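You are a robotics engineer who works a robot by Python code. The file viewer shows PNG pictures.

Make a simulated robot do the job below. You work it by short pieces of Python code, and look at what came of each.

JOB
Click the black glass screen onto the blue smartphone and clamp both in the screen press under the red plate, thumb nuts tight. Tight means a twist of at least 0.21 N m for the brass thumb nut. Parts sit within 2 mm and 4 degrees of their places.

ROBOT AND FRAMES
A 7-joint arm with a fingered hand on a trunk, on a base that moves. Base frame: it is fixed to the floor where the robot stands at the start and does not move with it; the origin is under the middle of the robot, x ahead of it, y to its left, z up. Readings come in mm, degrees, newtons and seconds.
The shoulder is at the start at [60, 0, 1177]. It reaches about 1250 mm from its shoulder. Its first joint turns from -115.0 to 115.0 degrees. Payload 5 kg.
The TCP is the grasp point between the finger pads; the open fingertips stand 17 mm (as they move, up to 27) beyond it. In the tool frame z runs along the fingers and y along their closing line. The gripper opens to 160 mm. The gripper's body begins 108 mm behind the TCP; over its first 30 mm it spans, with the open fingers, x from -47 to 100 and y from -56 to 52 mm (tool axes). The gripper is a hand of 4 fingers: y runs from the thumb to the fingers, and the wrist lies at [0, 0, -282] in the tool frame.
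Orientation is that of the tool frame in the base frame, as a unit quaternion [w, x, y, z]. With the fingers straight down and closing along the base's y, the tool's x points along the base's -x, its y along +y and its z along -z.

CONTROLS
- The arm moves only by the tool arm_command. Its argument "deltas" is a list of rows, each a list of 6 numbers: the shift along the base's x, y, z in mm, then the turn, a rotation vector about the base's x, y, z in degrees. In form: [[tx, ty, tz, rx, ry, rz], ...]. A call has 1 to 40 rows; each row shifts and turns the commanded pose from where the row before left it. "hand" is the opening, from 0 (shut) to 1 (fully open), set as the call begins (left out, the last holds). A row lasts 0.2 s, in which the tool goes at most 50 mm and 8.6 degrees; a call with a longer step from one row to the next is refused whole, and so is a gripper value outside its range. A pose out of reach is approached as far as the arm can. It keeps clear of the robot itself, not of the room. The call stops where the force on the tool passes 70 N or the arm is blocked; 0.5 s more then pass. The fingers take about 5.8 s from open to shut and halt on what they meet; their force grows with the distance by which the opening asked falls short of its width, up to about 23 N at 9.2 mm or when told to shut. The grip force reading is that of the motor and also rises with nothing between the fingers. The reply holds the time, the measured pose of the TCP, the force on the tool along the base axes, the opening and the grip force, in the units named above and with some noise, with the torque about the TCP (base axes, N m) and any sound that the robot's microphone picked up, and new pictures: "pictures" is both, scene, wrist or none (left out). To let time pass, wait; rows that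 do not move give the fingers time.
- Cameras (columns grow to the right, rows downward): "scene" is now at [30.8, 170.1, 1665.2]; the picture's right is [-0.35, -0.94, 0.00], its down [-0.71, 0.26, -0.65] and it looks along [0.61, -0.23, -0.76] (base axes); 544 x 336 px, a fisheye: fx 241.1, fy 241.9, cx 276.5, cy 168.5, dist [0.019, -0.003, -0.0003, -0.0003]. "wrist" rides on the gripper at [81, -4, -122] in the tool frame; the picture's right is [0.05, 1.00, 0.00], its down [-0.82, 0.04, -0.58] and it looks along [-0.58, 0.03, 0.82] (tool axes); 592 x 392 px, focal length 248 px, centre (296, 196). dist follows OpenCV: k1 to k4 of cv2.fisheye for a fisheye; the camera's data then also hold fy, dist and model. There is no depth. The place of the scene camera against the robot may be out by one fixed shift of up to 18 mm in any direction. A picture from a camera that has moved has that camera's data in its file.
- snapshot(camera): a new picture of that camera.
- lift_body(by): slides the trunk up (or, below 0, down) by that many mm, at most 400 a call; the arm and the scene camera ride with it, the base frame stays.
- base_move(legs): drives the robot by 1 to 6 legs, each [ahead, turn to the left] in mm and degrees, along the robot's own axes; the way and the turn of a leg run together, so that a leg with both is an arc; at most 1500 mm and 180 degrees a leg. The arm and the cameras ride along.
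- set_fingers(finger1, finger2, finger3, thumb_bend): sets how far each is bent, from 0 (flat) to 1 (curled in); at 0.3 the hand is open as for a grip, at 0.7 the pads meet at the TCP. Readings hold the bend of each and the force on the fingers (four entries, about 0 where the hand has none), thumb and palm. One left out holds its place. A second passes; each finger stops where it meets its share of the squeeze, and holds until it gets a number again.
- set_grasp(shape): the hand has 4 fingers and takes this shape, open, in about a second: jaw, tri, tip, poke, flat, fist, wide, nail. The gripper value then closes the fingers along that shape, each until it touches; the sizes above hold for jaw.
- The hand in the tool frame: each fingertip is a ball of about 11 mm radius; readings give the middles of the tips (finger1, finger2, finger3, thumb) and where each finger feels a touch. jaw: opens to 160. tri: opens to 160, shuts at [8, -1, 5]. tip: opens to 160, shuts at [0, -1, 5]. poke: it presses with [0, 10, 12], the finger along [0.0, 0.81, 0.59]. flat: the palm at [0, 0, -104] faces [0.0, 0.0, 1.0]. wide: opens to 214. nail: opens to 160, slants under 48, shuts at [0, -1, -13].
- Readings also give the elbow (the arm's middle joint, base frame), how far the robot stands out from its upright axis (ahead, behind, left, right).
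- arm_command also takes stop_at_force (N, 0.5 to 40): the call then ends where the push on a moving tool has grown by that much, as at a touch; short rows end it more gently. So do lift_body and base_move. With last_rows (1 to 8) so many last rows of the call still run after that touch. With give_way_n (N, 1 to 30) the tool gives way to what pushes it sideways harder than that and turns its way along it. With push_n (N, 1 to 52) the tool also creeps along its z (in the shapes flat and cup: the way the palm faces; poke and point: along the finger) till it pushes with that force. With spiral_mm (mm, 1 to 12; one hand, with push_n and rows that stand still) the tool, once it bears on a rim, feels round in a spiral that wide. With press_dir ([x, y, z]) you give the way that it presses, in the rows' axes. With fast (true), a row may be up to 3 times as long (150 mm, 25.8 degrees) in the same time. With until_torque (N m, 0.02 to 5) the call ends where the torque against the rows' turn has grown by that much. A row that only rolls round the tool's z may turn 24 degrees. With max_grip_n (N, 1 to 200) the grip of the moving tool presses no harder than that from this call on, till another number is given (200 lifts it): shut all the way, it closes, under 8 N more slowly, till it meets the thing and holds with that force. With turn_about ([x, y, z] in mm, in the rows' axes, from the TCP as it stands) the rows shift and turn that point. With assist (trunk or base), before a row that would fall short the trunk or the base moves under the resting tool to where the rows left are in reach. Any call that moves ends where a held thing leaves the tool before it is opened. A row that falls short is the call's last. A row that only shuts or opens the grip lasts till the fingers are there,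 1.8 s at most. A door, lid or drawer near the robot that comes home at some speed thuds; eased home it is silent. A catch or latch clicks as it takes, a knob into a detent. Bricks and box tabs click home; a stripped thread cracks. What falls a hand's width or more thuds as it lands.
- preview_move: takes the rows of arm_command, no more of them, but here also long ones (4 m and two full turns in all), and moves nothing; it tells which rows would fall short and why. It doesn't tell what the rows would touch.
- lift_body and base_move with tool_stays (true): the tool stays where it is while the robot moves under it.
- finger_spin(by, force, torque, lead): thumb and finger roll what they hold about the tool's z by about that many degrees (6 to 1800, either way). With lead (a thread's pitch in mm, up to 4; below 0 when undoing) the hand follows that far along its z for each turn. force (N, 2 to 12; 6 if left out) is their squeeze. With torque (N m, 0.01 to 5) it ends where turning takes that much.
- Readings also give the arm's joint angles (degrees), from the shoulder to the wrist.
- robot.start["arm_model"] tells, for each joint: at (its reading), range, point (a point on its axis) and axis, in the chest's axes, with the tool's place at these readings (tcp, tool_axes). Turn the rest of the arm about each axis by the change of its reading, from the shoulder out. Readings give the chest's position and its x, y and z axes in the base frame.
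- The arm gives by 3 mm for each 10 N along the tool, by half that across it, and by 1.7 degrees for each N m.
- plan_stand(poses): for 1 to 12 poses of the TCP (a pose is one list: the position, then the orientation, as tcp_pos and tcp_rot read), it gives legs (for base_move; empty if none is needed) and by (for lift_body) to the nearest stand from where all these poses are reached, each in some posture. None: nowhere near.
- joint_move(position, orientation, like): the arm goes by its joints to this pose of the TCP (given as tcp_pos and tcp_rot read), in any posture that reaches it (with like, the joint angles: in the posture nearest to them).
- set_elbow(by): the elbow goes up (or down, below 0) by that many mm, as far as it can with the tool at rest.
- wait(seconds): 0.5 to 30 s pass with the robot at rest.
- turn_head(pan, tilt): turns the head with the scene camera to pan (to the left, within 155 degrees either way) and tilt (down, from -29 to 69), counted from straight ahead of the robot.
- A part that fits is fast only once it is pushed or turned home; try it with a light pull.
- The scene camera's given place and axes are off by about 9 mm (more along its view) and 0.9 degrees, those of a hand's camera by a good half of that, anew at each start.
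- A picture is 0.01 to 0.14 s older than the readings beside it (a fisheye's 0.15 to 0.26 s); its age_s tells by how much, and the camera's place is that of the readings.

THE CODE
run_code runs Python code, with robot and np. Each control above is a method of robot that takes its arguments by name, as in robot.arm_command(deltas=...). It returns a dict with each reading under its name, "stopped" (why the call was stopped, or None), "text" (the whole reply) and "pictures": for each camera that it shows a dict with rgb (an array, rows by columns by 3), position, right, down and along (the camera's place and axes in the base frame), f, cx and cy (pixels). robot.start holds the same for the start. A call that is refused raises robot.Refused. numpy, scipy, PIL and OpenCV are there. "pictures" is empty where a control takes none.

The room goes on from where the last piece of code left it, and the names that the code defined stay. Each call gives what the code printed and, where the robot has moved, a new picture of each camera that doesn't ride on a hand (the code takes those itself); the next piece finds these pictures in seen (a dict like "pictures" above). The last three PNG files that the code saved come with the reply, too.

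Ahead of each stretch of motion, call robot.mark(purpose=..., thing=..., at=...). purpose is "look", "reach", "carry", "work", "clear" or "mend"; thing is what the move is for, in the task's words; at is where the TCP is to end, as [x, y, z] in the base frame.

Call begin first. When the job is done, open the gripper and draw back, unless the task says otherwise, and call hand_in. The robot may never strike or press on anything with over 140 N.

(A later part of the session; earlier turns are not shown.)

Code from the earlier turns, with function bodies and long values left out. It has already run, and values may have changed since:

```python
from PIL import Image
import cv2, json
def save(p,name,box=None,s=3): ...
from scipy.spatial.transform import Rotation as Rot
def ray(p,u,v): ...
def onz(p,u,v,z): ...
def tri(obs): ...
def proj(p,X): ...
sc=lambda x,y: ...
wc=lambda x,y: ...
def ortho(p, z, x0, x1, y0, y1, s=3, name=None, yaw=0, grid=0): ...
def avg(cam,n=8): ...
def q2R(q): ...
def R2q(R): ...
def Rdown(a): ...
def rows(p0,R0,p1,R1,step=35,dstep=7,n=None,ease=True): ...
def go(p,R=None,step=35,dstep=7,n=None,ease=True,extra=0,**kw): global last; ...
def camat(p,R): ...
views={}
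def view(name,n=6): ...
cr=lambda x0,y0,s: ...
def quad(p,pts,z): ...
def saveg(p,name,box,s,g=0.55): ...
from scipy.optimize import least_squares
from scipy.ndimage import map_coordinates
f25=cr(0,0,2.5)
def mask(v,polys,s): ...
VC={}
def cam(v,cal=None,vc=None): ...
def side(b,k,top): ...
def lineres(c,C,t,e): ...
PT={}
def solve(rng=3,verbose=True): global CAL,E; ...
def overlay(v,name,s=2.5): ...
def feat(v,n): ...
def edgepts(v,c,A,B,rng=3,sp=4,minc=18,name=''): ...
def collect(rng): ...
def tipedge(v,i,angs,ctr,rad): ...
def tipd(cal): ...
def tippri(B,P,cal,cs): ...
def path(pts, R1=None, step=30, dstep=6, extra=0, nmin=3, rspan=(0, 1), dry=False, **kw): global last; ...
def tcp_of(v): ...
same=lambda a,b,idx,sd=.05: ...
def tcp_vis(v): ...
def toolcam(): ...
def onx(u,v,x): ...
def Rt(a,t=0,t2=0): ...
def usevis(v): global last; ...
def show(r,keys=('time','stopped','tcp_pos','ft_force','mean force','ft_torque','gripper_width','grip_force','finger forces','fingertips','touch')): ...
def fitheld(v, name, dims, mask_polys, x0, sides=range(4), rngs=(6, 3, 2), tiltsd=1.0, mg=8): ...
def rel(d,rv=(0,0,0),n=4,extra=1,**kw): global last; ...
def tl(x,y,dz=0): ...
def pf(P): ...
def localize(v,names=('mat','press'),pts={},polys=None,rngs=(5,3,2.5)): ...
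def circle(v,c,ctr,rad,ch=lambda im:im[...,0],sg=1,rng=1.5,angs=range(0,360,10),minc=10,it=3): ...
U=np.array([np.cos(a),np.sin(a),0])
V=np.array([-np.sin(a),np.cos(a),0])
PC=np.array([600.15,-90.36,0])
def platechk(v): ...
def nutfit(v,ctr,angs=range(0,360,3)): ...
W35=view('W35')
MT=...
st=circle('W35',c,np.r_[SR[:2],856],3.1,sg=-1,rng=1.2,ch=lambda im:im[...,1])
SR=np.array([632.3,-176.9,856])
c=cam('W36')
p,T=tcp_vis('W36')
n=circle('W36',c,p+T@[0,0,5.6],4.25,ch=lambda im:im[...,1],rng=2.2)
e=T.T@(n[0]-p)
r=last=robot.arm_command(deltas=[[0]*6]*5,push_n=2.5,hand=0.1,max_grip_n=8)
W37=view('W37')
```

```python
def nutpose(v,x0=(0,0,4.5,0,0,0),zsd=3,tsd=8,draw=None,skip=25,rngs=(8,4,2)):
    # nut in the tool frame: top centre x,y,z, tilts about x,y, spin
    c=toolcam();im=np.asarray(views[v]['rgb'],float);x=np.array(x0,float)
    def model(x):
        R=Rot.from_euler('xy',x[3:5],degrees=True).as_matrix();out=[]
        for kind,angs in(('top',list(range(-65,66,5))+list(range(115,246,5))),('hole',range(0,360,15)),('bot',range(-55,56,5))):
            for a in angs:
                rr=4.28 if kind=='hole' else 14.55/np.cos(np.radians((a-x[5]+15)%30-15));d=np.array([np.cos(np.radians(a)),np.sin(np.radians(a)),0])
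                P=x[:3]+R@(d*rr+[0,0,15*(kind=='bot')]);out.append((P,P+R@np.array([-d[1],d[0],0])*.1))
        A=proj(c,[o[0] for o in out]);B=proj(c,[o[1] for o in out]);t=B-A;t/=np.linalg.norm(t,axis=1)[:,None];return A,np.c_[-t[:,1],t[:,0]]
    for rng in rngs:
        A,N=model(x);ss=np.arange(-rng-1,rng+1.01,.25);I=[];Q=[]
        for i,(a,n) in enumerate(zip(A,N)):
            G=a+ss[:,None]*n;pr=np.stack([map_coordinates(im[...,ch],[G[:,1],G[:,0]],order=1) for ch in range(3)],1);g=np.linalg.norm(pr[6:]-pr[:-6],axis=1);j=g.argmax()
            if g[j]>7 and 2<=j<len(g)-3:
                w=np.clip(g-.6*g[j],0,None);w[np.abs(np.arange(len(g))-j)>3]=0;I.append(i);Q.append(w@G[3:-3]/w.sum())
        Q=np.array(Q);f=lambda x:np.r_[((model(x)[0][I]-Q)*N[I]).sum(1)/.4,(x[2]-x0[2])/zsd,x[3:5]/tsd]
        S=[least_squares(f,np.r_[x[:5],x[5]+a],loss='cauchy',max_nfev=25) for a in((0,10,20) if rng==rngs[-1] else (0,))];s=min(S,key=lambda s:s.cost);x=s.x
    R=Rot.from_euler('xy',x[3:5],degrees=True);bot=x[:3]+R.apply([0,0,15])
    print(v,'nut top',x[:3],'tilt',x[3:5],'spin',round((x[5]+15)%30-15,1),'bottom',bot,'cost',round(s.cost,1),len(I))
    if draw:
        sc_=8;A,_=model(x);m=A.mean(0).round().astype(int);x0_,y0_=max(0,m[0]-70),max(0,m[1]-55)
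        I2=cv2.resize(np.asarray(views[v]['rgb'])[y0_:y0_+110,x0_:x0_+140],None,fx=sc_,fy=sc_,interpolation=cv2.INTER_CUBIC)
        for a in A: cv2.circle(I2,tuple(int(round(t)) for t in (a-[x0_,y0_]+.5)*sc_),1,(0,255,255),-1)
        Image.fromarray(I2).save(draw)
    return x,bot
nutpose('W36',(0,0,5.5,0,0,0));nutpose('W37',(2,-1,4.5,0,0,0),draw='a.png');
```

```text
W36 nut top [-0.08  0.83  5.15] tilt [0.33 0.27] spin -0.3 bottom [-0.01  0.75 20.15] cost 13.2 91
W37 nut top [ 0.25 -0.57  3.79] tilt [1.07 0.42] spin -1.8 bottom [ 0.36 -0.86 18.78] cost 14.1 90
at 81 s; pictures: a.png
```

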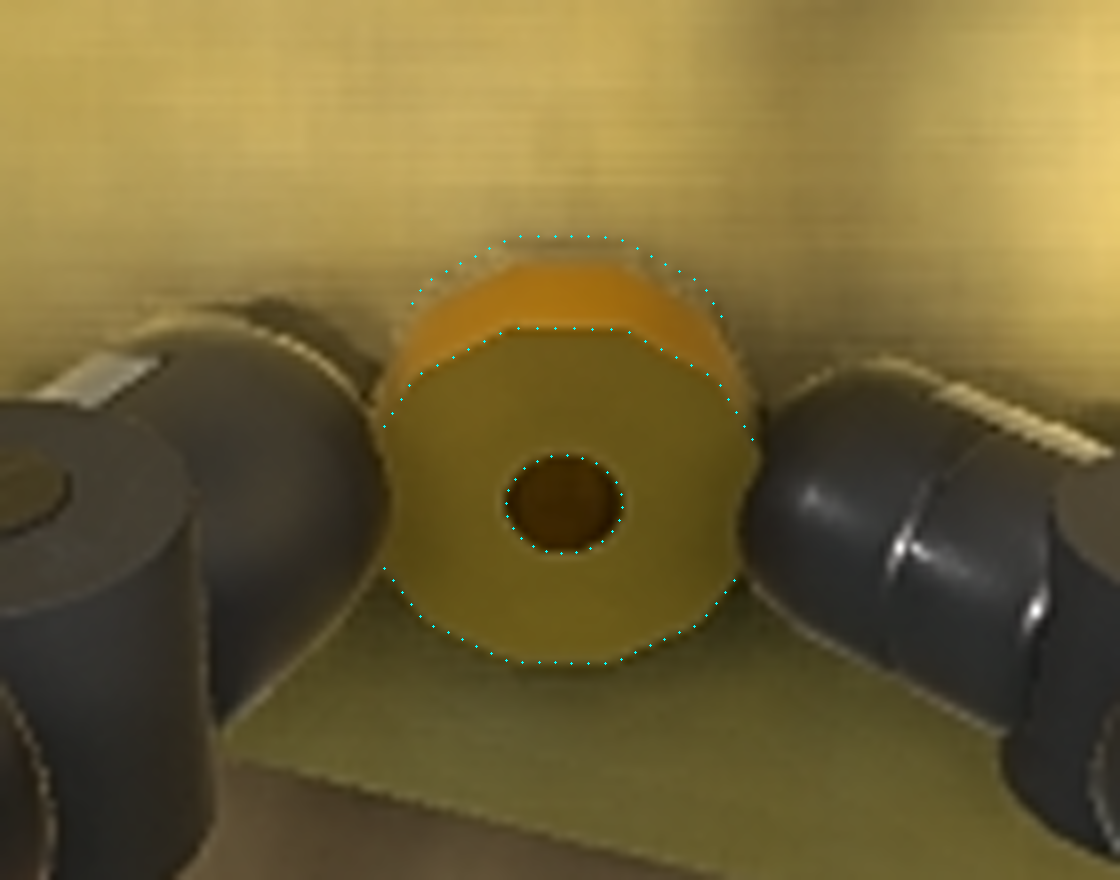

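```python
import inspect
NB=11
def nutpose(v,x0=(0,0,4.5,0,0,0),zsd=3,tsd=6,draw=None,rngs=(6,3,2)):
    c=toolcam();im=np.asarray(views[v]['rgb'],float);x=np.array(x0,float)
    def model(x):
        R=Rot.from_euler('xy',x[3:5],degrees=True).as_matrix();out=[]
        for kind,angs in(('top',list(range(-65,66,5))+list(range(115,246,5))),('hole',range(0,360,15)),('bot',range(-50,51,5))):
            for a in angs:
                rr=4.28 if kind=='hole' else 14.55/np.cos(np.radians((a-x[5]+15)%30-15));d=np.array([np.cos(np.radians(a)),np.sin(np.radians(a)),0])
                P=x[:3]+R@(d*rr+[0,0,NB*(kind=='bot')]);out.append((P,P+R@np.array([-d[1],d[0],0])*.1))
        A=proj(c,[o[0] for o in out]);B=proj(c,[o[1] for o in out]);t=B-A;t/=np.linalg.norm(t,axis=1)[:,None];return A,np.c_[-t[:,1],t[:,0]]
    for rng in rngs:
        A,N=model(x);ss=np.arange(-rng-1,rng+1.01,.25);I=[];Q=[]
        for i,(a,n) in enumerate(zip(A,N)):
            G=a+ss[:,None]*n;pr=np.stack([map_coordinates(im[...,ch],[G[:,1],G[:,0]],order=1) for ch in range(3)],1);g=np.linalg.norm(pr[6:]-pr[:-6],axis=1);j=g.argmax()
            if g[j]>7 and 2<=j<len(g)-3:
                w=np.clip(g-.6*g[j],0,None);w[np.abs(np.arange(len(g))-j)>3]=0;I.append(i);Q.append(w@G[3:-3]/w.sum())
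        Q=np.array(Q);f=lambda x:np.r_[((model(x)[0][I]-Q)*N[I]).sum(1)/.4,(x[2]-x0[2])/zsd,x[3:5]/tsd]
        S=[least_squares(f,np.r_[x[:5],x[5]+a],loss='cauchy',max_nfev=25) for a in((0,10,20) if rng==rngs[-1] else (0,))];s=min(S,key=lambda s:s.cost);x=s.x
    R=Rot.from_euler('xy',x[3:5],degrees=True);bot=x[:3]+R.apply([0,0,15])
    print(v,'nut top',x[:3],'tilt',x[3:5],'spin',round((x[5]+15)%30-15,1),'bottom',bot,'cost',round(s.cost,1),len(I))
    if draw:
        sc_=8;A,_=model(x);m=A.mean(0).round().astype(int);x0_,y0_=max(0,m[0]-70),max(0,m[1]-55)
        I2=cv2.resize(np.asarray(views[v]['rgb'])[y0_:y0_+110,x0_:x0_+140],None,fx=sc_,fy=sc_,interpolation=cv2.INTER_CUBIC)
        for a in A: cv2.circle(I2,tuple(int(round(t)) for t in (a-[x0_,y0_]+.5)*sc_),1,(0,255,255),-1)
        Image.fromarray(I2).save(draw)
    return x,bot
nutpose('W36',(0,0.8,5.2,0,0,0));nutpose('W37',(0,-.5,4,0,0,0))
robot.mark(purpose='carry',thing='brass thumb nut',at=[632.8,-176.6,873])
r=last=robot.arm_command(deltas=[[0,0,z,0,0,0] for z in(2,4,6)]);show(r)
if r['stopped'] is None and r['finger forces'][1]>3:
    R1=Rt(35.3,0);t=SR+R1.apply([-20,.6,0])
    r=path([(672,-231,864),(661,-216,880),(t[0],t[1],881)],R1,step=16,extra=2);show(r)
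W38=view('W38');save(W38,'a.png',None,2.5);nutpose('W38',(0,-.5,4,0,0,0),draw='b.png');
```

```text
W36 nut top [-0.98  0.87  6.61] tilt [ 0.18 -1.2 ] spin 0.5 bottom [-1.29  0.82 21.61] cost 10.6 95
W37 nut top [-0.96 -0.54  5.76] tilt [ 0.7  -1.56] spin -1.5 bottom [-1.37 -0.72 20.75] cost 10.8 97
{'time': 82.4, 'tcp_pos': [675.3, -234.9, 832.9], 'ft_force': [-0.4, 0.8, -0.2], 'ft_torque': [0.0, -0.02, 0.04], 'gripper_width': 26.4, 'grip_force': 3.4, 'finger forces': [0.1, 3.2, 0.0, 0.1, 3.3, 0.1], 'fingertips': [[30.1, 108.9, -3.7], [0.4, 23.3, 6.4], [-29.7, 107.5, -1.4], [-0.5, -25.8, 3.7]], 'touch': [None, [2.7, 15.3, 6.4], None, [1.0, -15.5, 3.7]]} head 35.49 tilt y,x [ 0.21 -0.15]
{'time': 84.5, 'tcp_pos': [643.1, -192.6, 880.6], 'ft_force': [0.2, -0.7, -0.5], 'mean force': [-0.43, -0.14, -0.3], 'ft_torque': [-0.03, -0.02, 0.0], 'gripper_width': 26.5, 'grip_force': 3.6, 'finger forces': [0.0, 3.1, 0.0, 0.0, 3.2, 0.0], 'fingertips': [[30.0, 107.5, -1.1], [0.4, 23.3, 6.4], [-29.7, 107.5, -1.4], [-0.5, -25.8, 3.7]], 'touch': [None, [1.6, 14.9, 5.3], None, [-0.1, -15.5, 4.3]]} head 35.49 tilt y,x [0.1  0.05]
W38 nut top [-0.53 -0.3   5.45] tilt [ 1.09 -0.54] spin -1.7 bottom [-0.67 -0.58 20.45] cost 9.7 98
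at 85 s; pictures: scene, a.png, b.png
```

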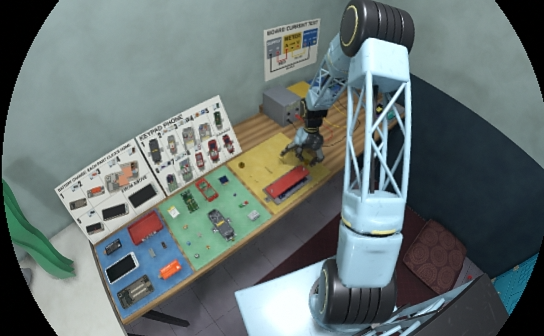

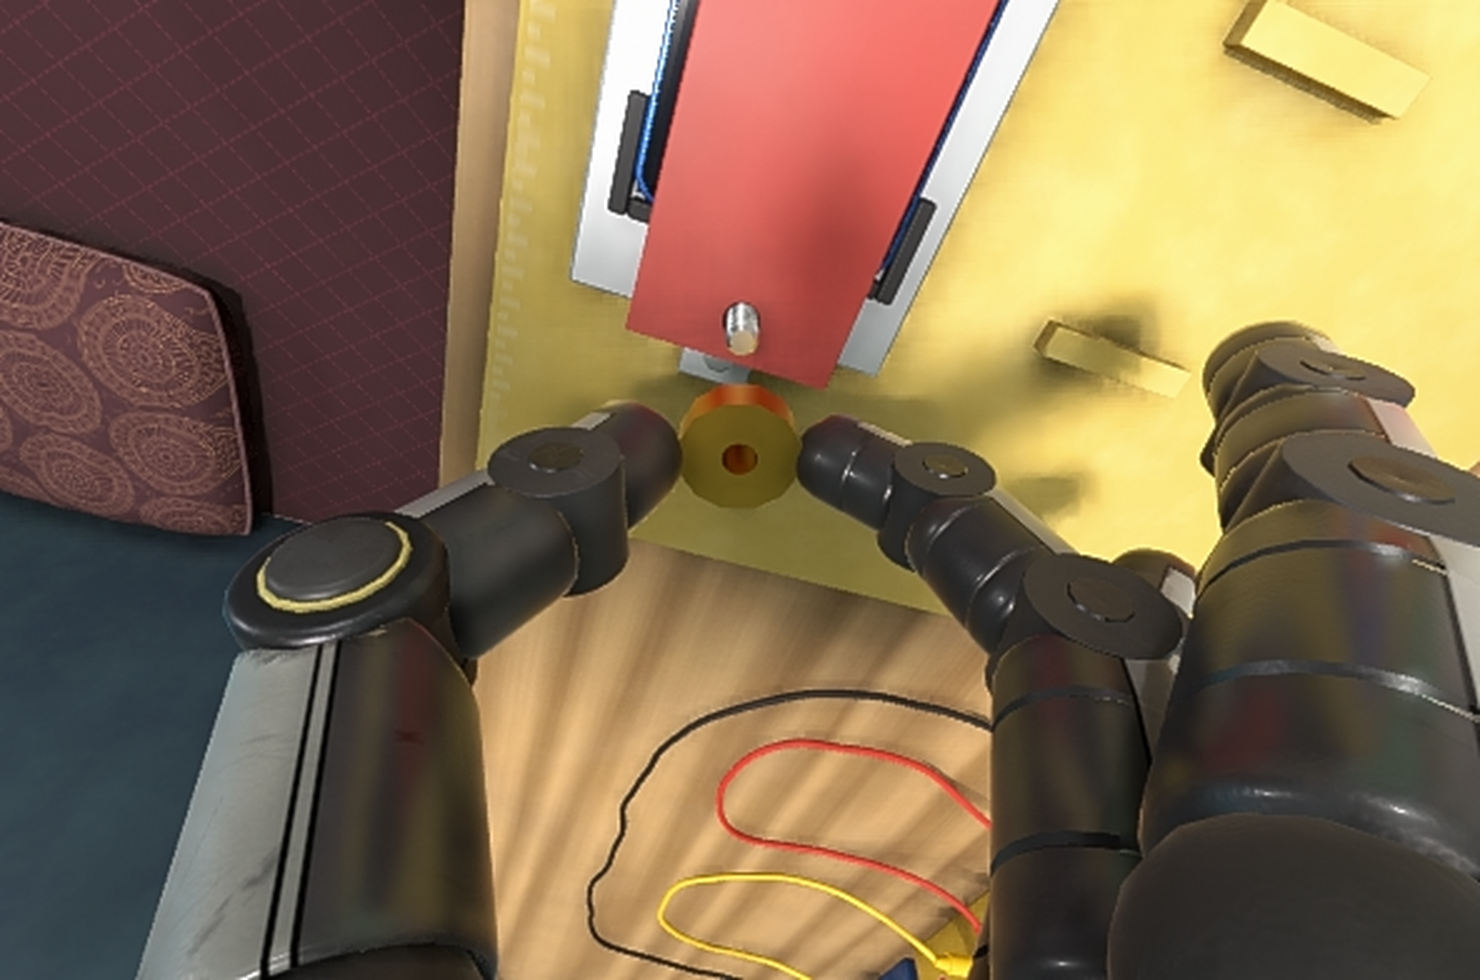

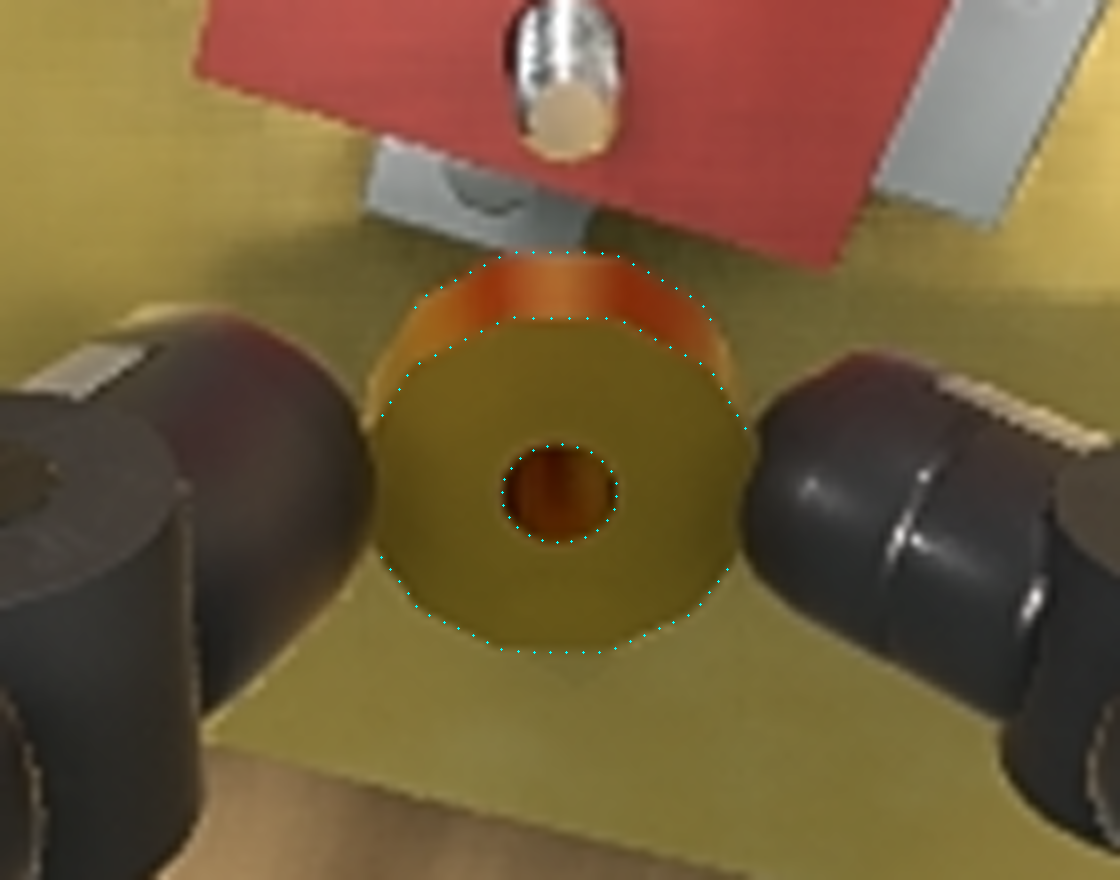

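```python
MT2=[[(130,980),(220,610),(480,470),(620,398),(680,380),(800,380),(850,408),(995,470),(1120,545),(1195,560),(1200,370),(1270,315),(1420,380),(1480,430),(1480,980),(975,980),(985,660),(880,560),(790,515),(680,515),(630,590),(470,670),(505,980)]]
def hullmask(v,pts):
    uv=proj(cam(v),pts)*2.5;return [cv2.convexHull(uv.astype(np.float32))[:,0].tolist()]
def pressmask(v):
    P=[PC+U*a*30+V*b*105+[0,0,z] for a in(-1,1) for b in(-1,1) for z in(828,841.5)]
    c=cam(v);P=[q if (q-c['position'])@c['along']>15 else None for q in P]
    ms=[]
    # plate, cut into slabs so that parts behind the camera drop out
    for v0 in np.arange(-105,105,15):
        Q=np.array([PC+U*a*29.5+V*(v0+b)+[0,0,z] for a in(-1,1) for b in(0,15) for z in(830,841.5)])
        if ((Q-c['position'])@c['along']).min()>15: ms+=hullmask(v,Q)
    for sgn in(-1,1):
        Q=np.array([PC+U*a*12+V*sgn*b+[0,0,z] for a in(-1,1) for b in(104,124) for z in(804,812)])
        if ((Q-c['position'])@c['along']).min()>15: ms+=hullmask(v,Q)
    return ms
localize('W38',polys=MT2+pressmask('W38'));c=cam('W38');p,T=tcp_vis('W38')
st=onz(c,*f25(741.5,341.5),856);print(st,SR,T.T@(SR-p),T.T@(st-p))
nb=np.array([0,-.55,19.5]);d=(SR+st)/2-(p+T@nb);print(d)
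r=rel((d[0],d[1],d[2]+1.5),n=5,extra=2);show(r)
W39=view('W39');localize('W39',polys=MT2+pressmask('W39'));p,T=tcp_vis('W39');print(T.T@(SR-p)-nb);save(W39,'a.png',(180,60,420,260),5)
```

```text
W38 VC [ 1.65 -0.92  1.04  0.12  0.16 -0.  ] cost 13.3 tcp [ 645.59 -193.56  882.18] [45, 24, 40, 26, 6]
[ 632.64 -177.22  856.  ] [ 632.3 -176.9  856. ] [21.23 -1.19 26.22] [20.78 -1.09 26.22]
[-12.69  16.76  -6.68]
{'time': 86.3, 'tcp_pos': [631.0, -176.0, 875.4], 'ft_force': [-0.7, -0.3, -0.6], 'mean force': [-0.07, -0.16, -0.62], 'ft_torque': [-0.01, -0.03, 0.01], 'gripper_width': 26.5, 'grip_force': 3.6, 'finger forces': [0.0, 3.1, 0.0, 0.1, 3.3, 0.0], 'fingertips': [[30.0, 107.5, -1.1], [0.4, 23.3, 6.4], [-29.7, 107.5, -1.4], [-0.5, -25.8, 3.7]], 'touch': [None, [2.0, 15.0, 6.0], None, [0.5, -15.1, 3.6]]} head 35.49 tilt y,x [0.1  0.05]
W39 VC [ 0.8  -1.27  1.38  0.08  0.19  0.05] cost 11.7 tcp [ 632.7  -176.36  876.77] [45, 27, 45, 34, 5]
[-0.23 -0.15  1.27]
at 86 s; pictures: scene, a.png
```

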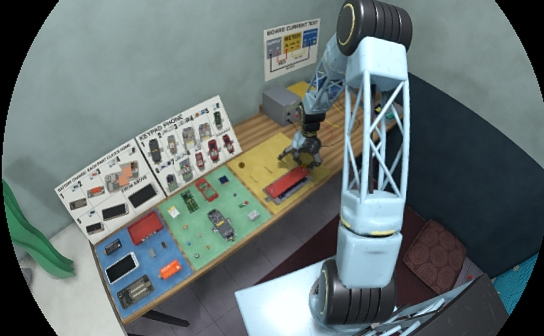

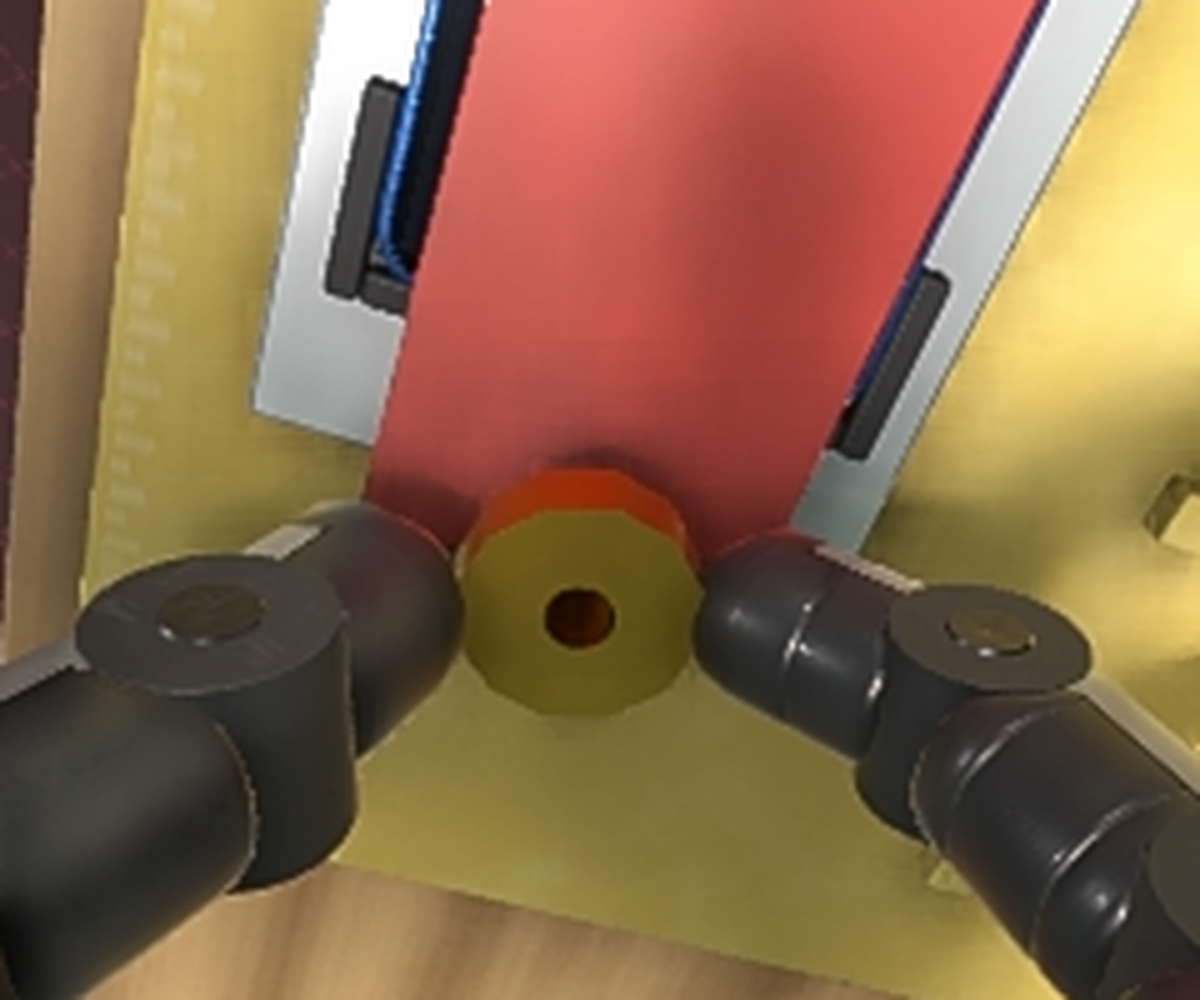

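```python
r=last=robot.arm_command(deltas=[[0,0,-.8,0,0,0]]*14,stop_at_force=2);show(r)
W40=view('W40');localize('W40',polys=MT2+pressmask('W40'));p,T=tcp_vis('W40');x,b=nutpose('W40',(0,-.5,4.5,0,0,0),draw='b.png');print('stud in tool',T.T@(SR-p),'nut top world',p+T@x[:3]);save(W40,'a.png',(180,60,420,260),5)
```

```text
{'time': 89.9, 'stopped': "stopped in row 14: the force on the tool changed by as much as was asked; the commanded pose now lies on the row's line, as far along as the tool got", 'tcp_pos': [632.8, -176.2, 865.2], 'ft_force': [-0.1, -1.4, -0.7], 'ft_torque': [0.02, -0.02, -0.02], 'gripper_width': 26.4, 'grip_force': 4.1, 'finger forces': [0.0, 3.0, 0.1, 0.0, 3.2, 0.0], 'fingertips': [[30.7, 106.4, -1.2], [0.4, 23.3, 6.4], [-29.4, 113.7, -4.6], [-0.5, -25.8, 3.7]], 'touch': [None, [2.0, 14.9, 5.9], None, [-1.6, -15.8, 3.7]]} head 35.49 tilt y,x [0.1  0.05]
W40 VC [ 0.57 -0.57 -0.22  0.04  0.12  0.  ] cost 8.2 tcp [ 632.73 -176.47  866.1 ] [44, 24, 46, 36, 5]
W40 nut top [-1.22 -0.34  6.45] tilt [-0.16 -2.17] spin -1.5 bottom [-1.78 -0.3  21.44] cost 9.5 98
stud in tool [-0.12 -0.64 10.09] nut top world [ 633.18 -177.63  859.65]
at 90 s; pictures: scene, b.png, a.png
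```

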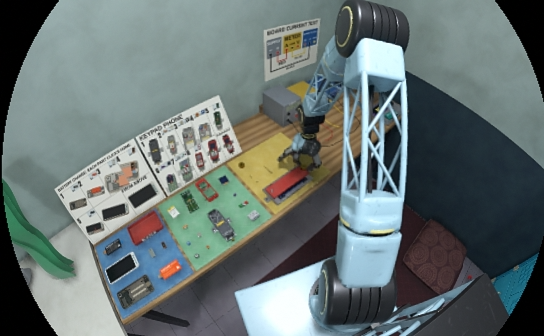

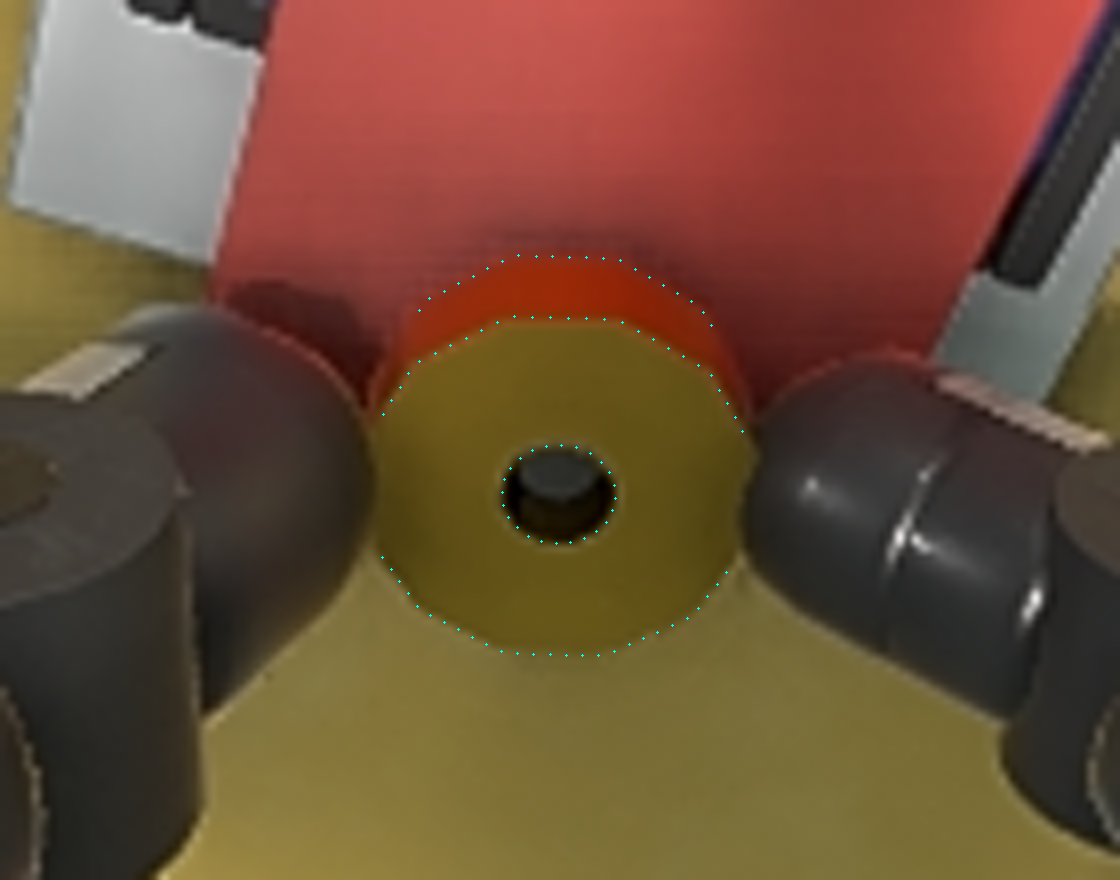

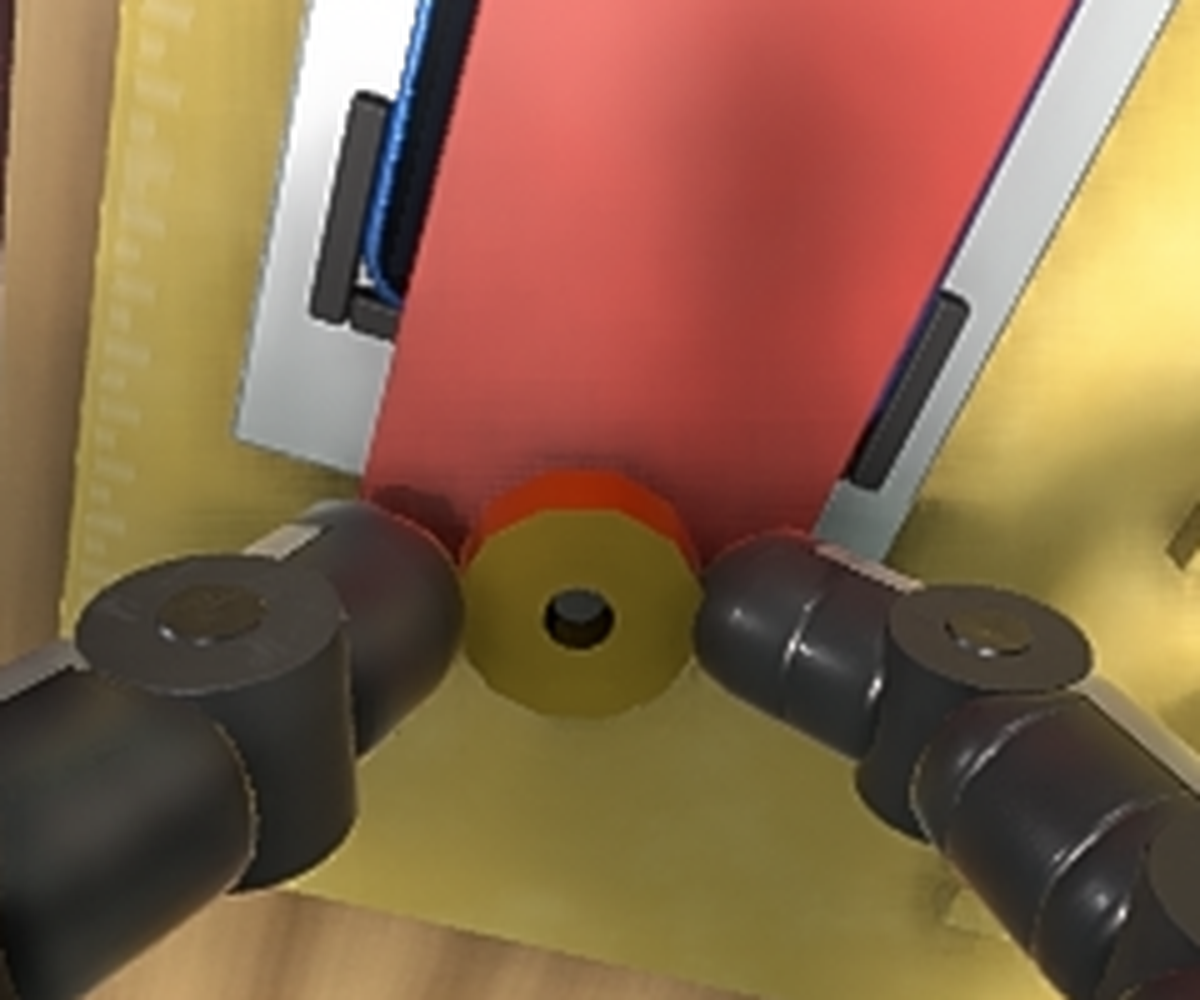

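```python
r=last=robot.arm_command(deltas=[[0]*6]*4,push_n=1.5);show(r)
def nutstate(v,S,polys=None,draw=True):
    q=view(v);localize(v,polys=(polys or MT2)+pressmask(v));p,T=tcp_vis(v);c=cam(v)
    best=[]
    for z0 in np.arange(855,864,2.):
        try:
            n=circle(v,c,np.r_[S[:2],z0],14.7,ch=lambda im:im[...,1],rng=1.5,angs=range(-180,180,6),minc=1e9)
        except Exception: pass
    s=T.T@(S-p);x,b=nutpose(v,(s[0],s[1],min(s[2],4.5),0,0,0),tsd=1,draw='b.png' if draw else None)
    # height from the ray through the bore, taken to lie on the stud's axis
    o=c['position'];d=p+T@x[:3]-o;k=((S-o)[:2]@d[:2])/(d[:2]@d[:2]);print('stud in tool',s,'nut top z',(o+k*d)[2],'side',(o+k*d-S)[:2])
    save(q,'a.png',(180,60,420,260),4);return s,(o+k*d)[2]
nutstate('W41',SR);
```

```text
{'time': 91.2, 'tcp_pos': [632.8, -176.6, 865.1], 'ft_force': [1.4, -2.0, 0.1], 'mean force': [0.22, -1.37, 0.35], 'ft_torque': [-0.03, -0.05, -0.04], 'gripper_width': 26.0, 'grip_force': 6.2, 'finger forces': [0.1, 4.3, 0.0, 0.0, 4.9, 0.0], 'fingertips': [[29.8, 98.6, 2.3], [-0.4, 23.6, 7.4], [-29.4, 101.8, 1.3], [-0.5, -25.8, 3.7]], 'touch': [None, [2.2, 15.4, 7.2], None, [-0.6, -15.4, 4.2]]} head 35.49 tilt y,x [0.1  0.05]
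W41 VC [ 1.18 -0.09  0.31  0.09  0.1   0.02] cost 8.5 tcp [ 632.58 -176.29  865.59] [45, 25, 45, 36, 5]
W41 nut top [-1.27 -0.27  5.89] tilt [-0.29 -2.13] spin -1.6 bottom [-1.82 -0.2  20.88] cost 13.1 99
stud in tool [-0.35 -0.63  9.59] nut top z 861.1935730857791 side [0.24 0.18]
at 91 s; pictures: scene, b.png, a.png
```

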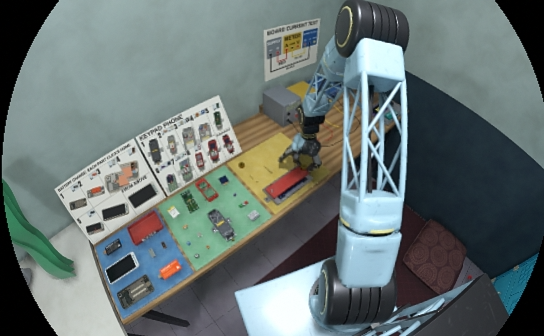

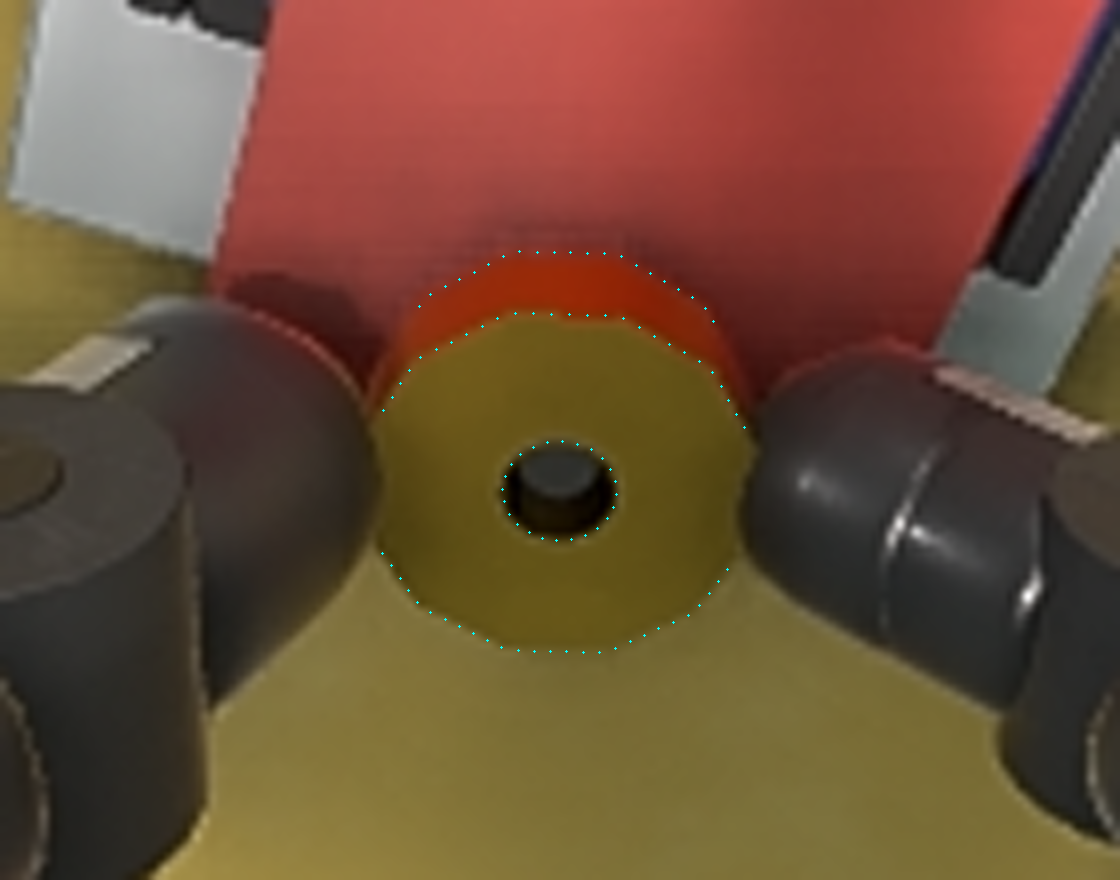

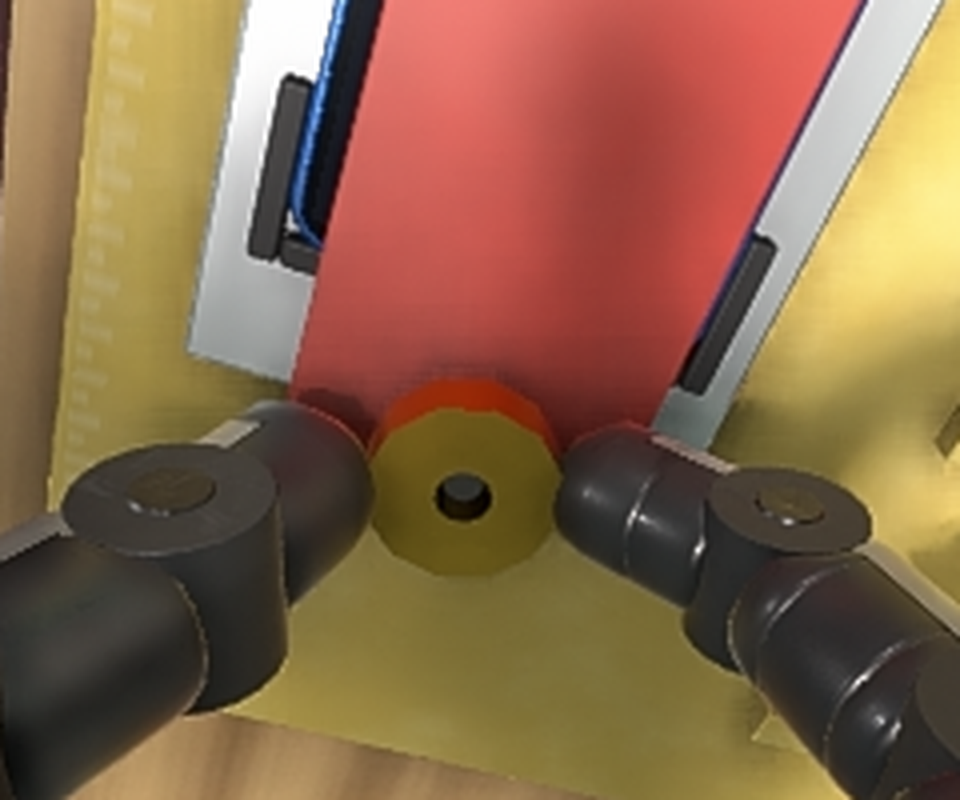

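```python
robot.mark(purpose='work',thing='brass thumb nut',at=[632.6,-176.5,860.5])
r=last=robot.finger_spin(by=360,force=6,lead=1.25,torque=0.1);print(r['text'])
nutstate('W42',SR);
```

```text
time: 108.5
tcp_pos: [629.9, -176.1, 861.7]
tcp_rot: [-0.005, 0.887, -0.462, 0.001]
ft_force: [0.1, 1.0, 0.3]
mean force: [-0.09, 0.22, 0.28]
ft_torque: [0.02, -0.02, 0.01]
gripper_width: 36.0
grip_force: 0.0
shape: tip
bend: [0.06, 0.61, 0.03, 0.61]
finger forces: [0.0, 0.1, 0.1, 0.1, 0.0, 0.0]
fingertips: [[30.0, 118.6, -10.2], [-0.3, 30.1, 5.3], [-30.0, 122.6, -14.3], [0.2, -31.5, 4.7]]
joint angles: [-8.0, 44.8, -32.0, 113.7, 43.2, 33.8, 91.2]
elbow: [437.3, 30.3, 1506.0]
trunk travel left (down, up): [-532.0, 458.0]
robot x, y, heading: [2.7, 3.0, -0.1]
stands out: [708.0, 310.0, 350.0, 350.0]
chest position: [-0.5, 0.1, 1180.5]
chest axes: [[1.0, 0.0, 0.0002], [0.0, 1.0, -0.0006], [-0.0002, 0.0006, 1.0]]
head pan, tilt: [-20.3, 49.7]
fingers rolled: 360.0
strokes: 3
W42 VC [ 3.59 -7.01 -0.98 -0.35  0.01  0.14] cost 45.4 tcp [ 634.9  -184.68  862.  ] [27, 66, 17, 3, 26]
W42 nut top [  4.79  -1.35 -17.11] tilt [-10.7   -2.72] spin 11.4 bottom [ 4.09  1.44 -2.39] cost 18.8 41
stud in tool [-7.87 -2.34  5.98] nut top z 861.2824892390487 side [-1.03 -0.76]
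at 108 s; pictures: scene, b.png, a.png
```

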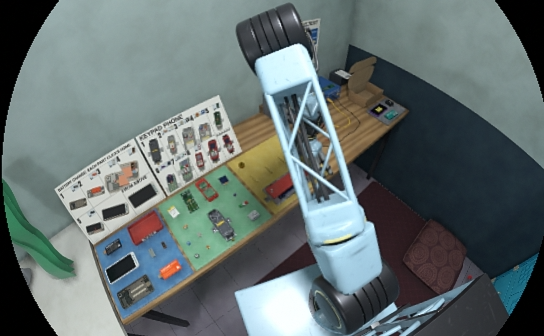

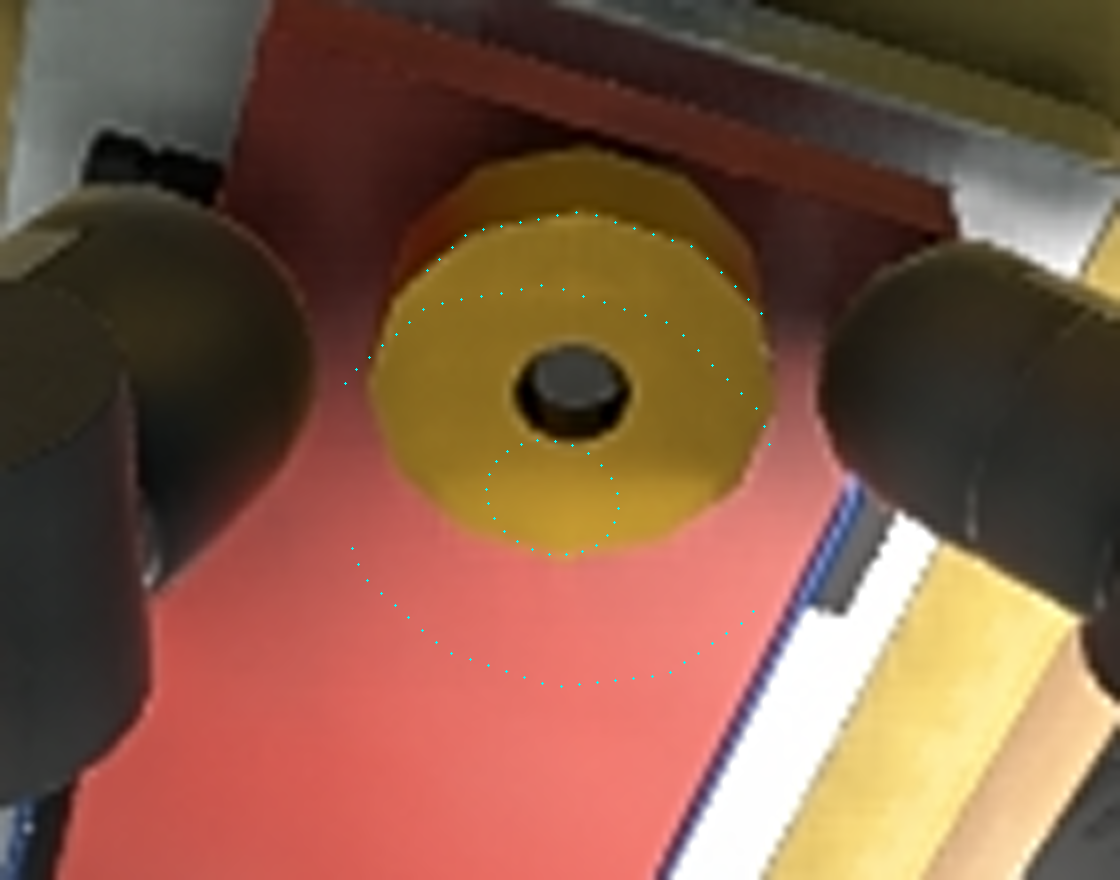

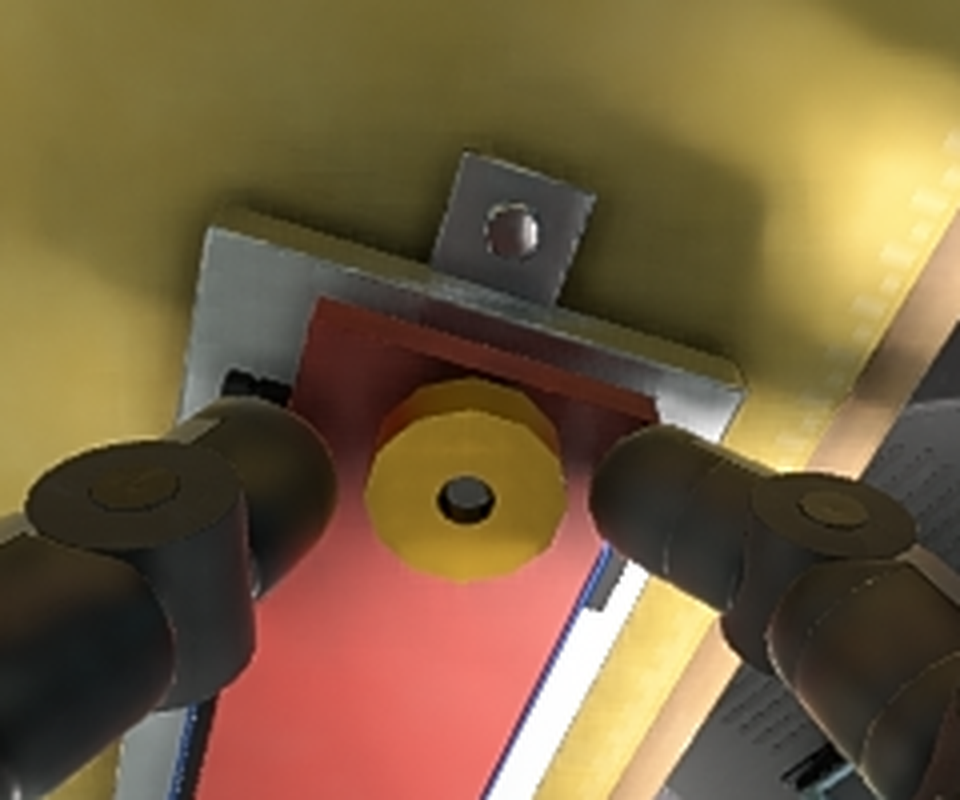

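```python
k=cr(180,60,4);VC.pop('W42')
MT3=[[(130,980),(180,630),(450,470),(580,398),(680,380),(800,380),(870,408),(1030,470),(1190,590),(1230,560),(1250,380),(1340,325),(1480,350),(1480,980),(990,980),(1000,660),(890,560),(790,515),(680,515),(615,590),(460,670),(505,980)]]
localize('W42',names=(),polys=MT3+pressmask('W42'),pts={'pFR':k(211,227),'pNR':k(744,391)});localize('W42',pts={'pFR':k(211,227),'pNR':k(744,391)},rngs=(2.5,2))
def depth(v,x0=(0,0,3,0,0,0),draw='b.png'):
    x,b=nutpose(v,x0,tsd=.5,draw=draw);c=toolcam();best=None
    im=np.asarray(views[v]['rgb'],float)[...,2];ds=np.arange(-3,8,.1);sc=[]
    for d in ds:
        a=np.radians(np.arange(110,251,10));D=np.c_[np.cos(a),np.sin(a),0*a]
        A=proj(c,x[:3]+[0,0,d]+D*2.7);B=proj(c,x[:3]+[0,0,d]+D*3.6)
        sc.append((map_coordinates(im,A.T[::-1],order=1)-map_coordinates(im,B.T[::-1],order=1)).mean())
    print('stud tip below nut top',round(ds[np.argmax(sc)],2),round(max(sc),1));return x
depth('W41',(0,0,4.5,0,0,0),None);x=depth('W42');p,T=tcp_vis('W42');print(T.T@(SR-p),np.degrees(T[2,:2]));save(views['W42'],'a.png',None,2)
```

```text
W42 VC [ 0.27  0.39  0.41  0.02 -0.   -0.03] cost 0.8 tcp [ 631.79 -176.35  863.78] []
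W42 VC [ 0.05  0.87 -1.17  0.03  0.02  0.03] cost 12.5 tcp [ 631.46 -175.91  862.23] [26, 71, 18, 3, 26]
W41 nut top [-1.25 -0.27  5.86] tilt [-0.14 -2.1 ] spin -1.6 bottom [-1.8  -0.23 20.85] cost 14.0 99
stud tip below nut top 4.2 33.9
W42 nut top [-0.85  0.15  4.4 ] tilt [-0.21 -0.63] spin -13.9 bottom [-1.02  0.2  19.4 ] cost 6.2 99
stud tip below nut top 2.7 40.8
[ 1.31 -0.08  6.23] [-0.18 -0.32]
at 108 s; pictures: b.png, a.png
```

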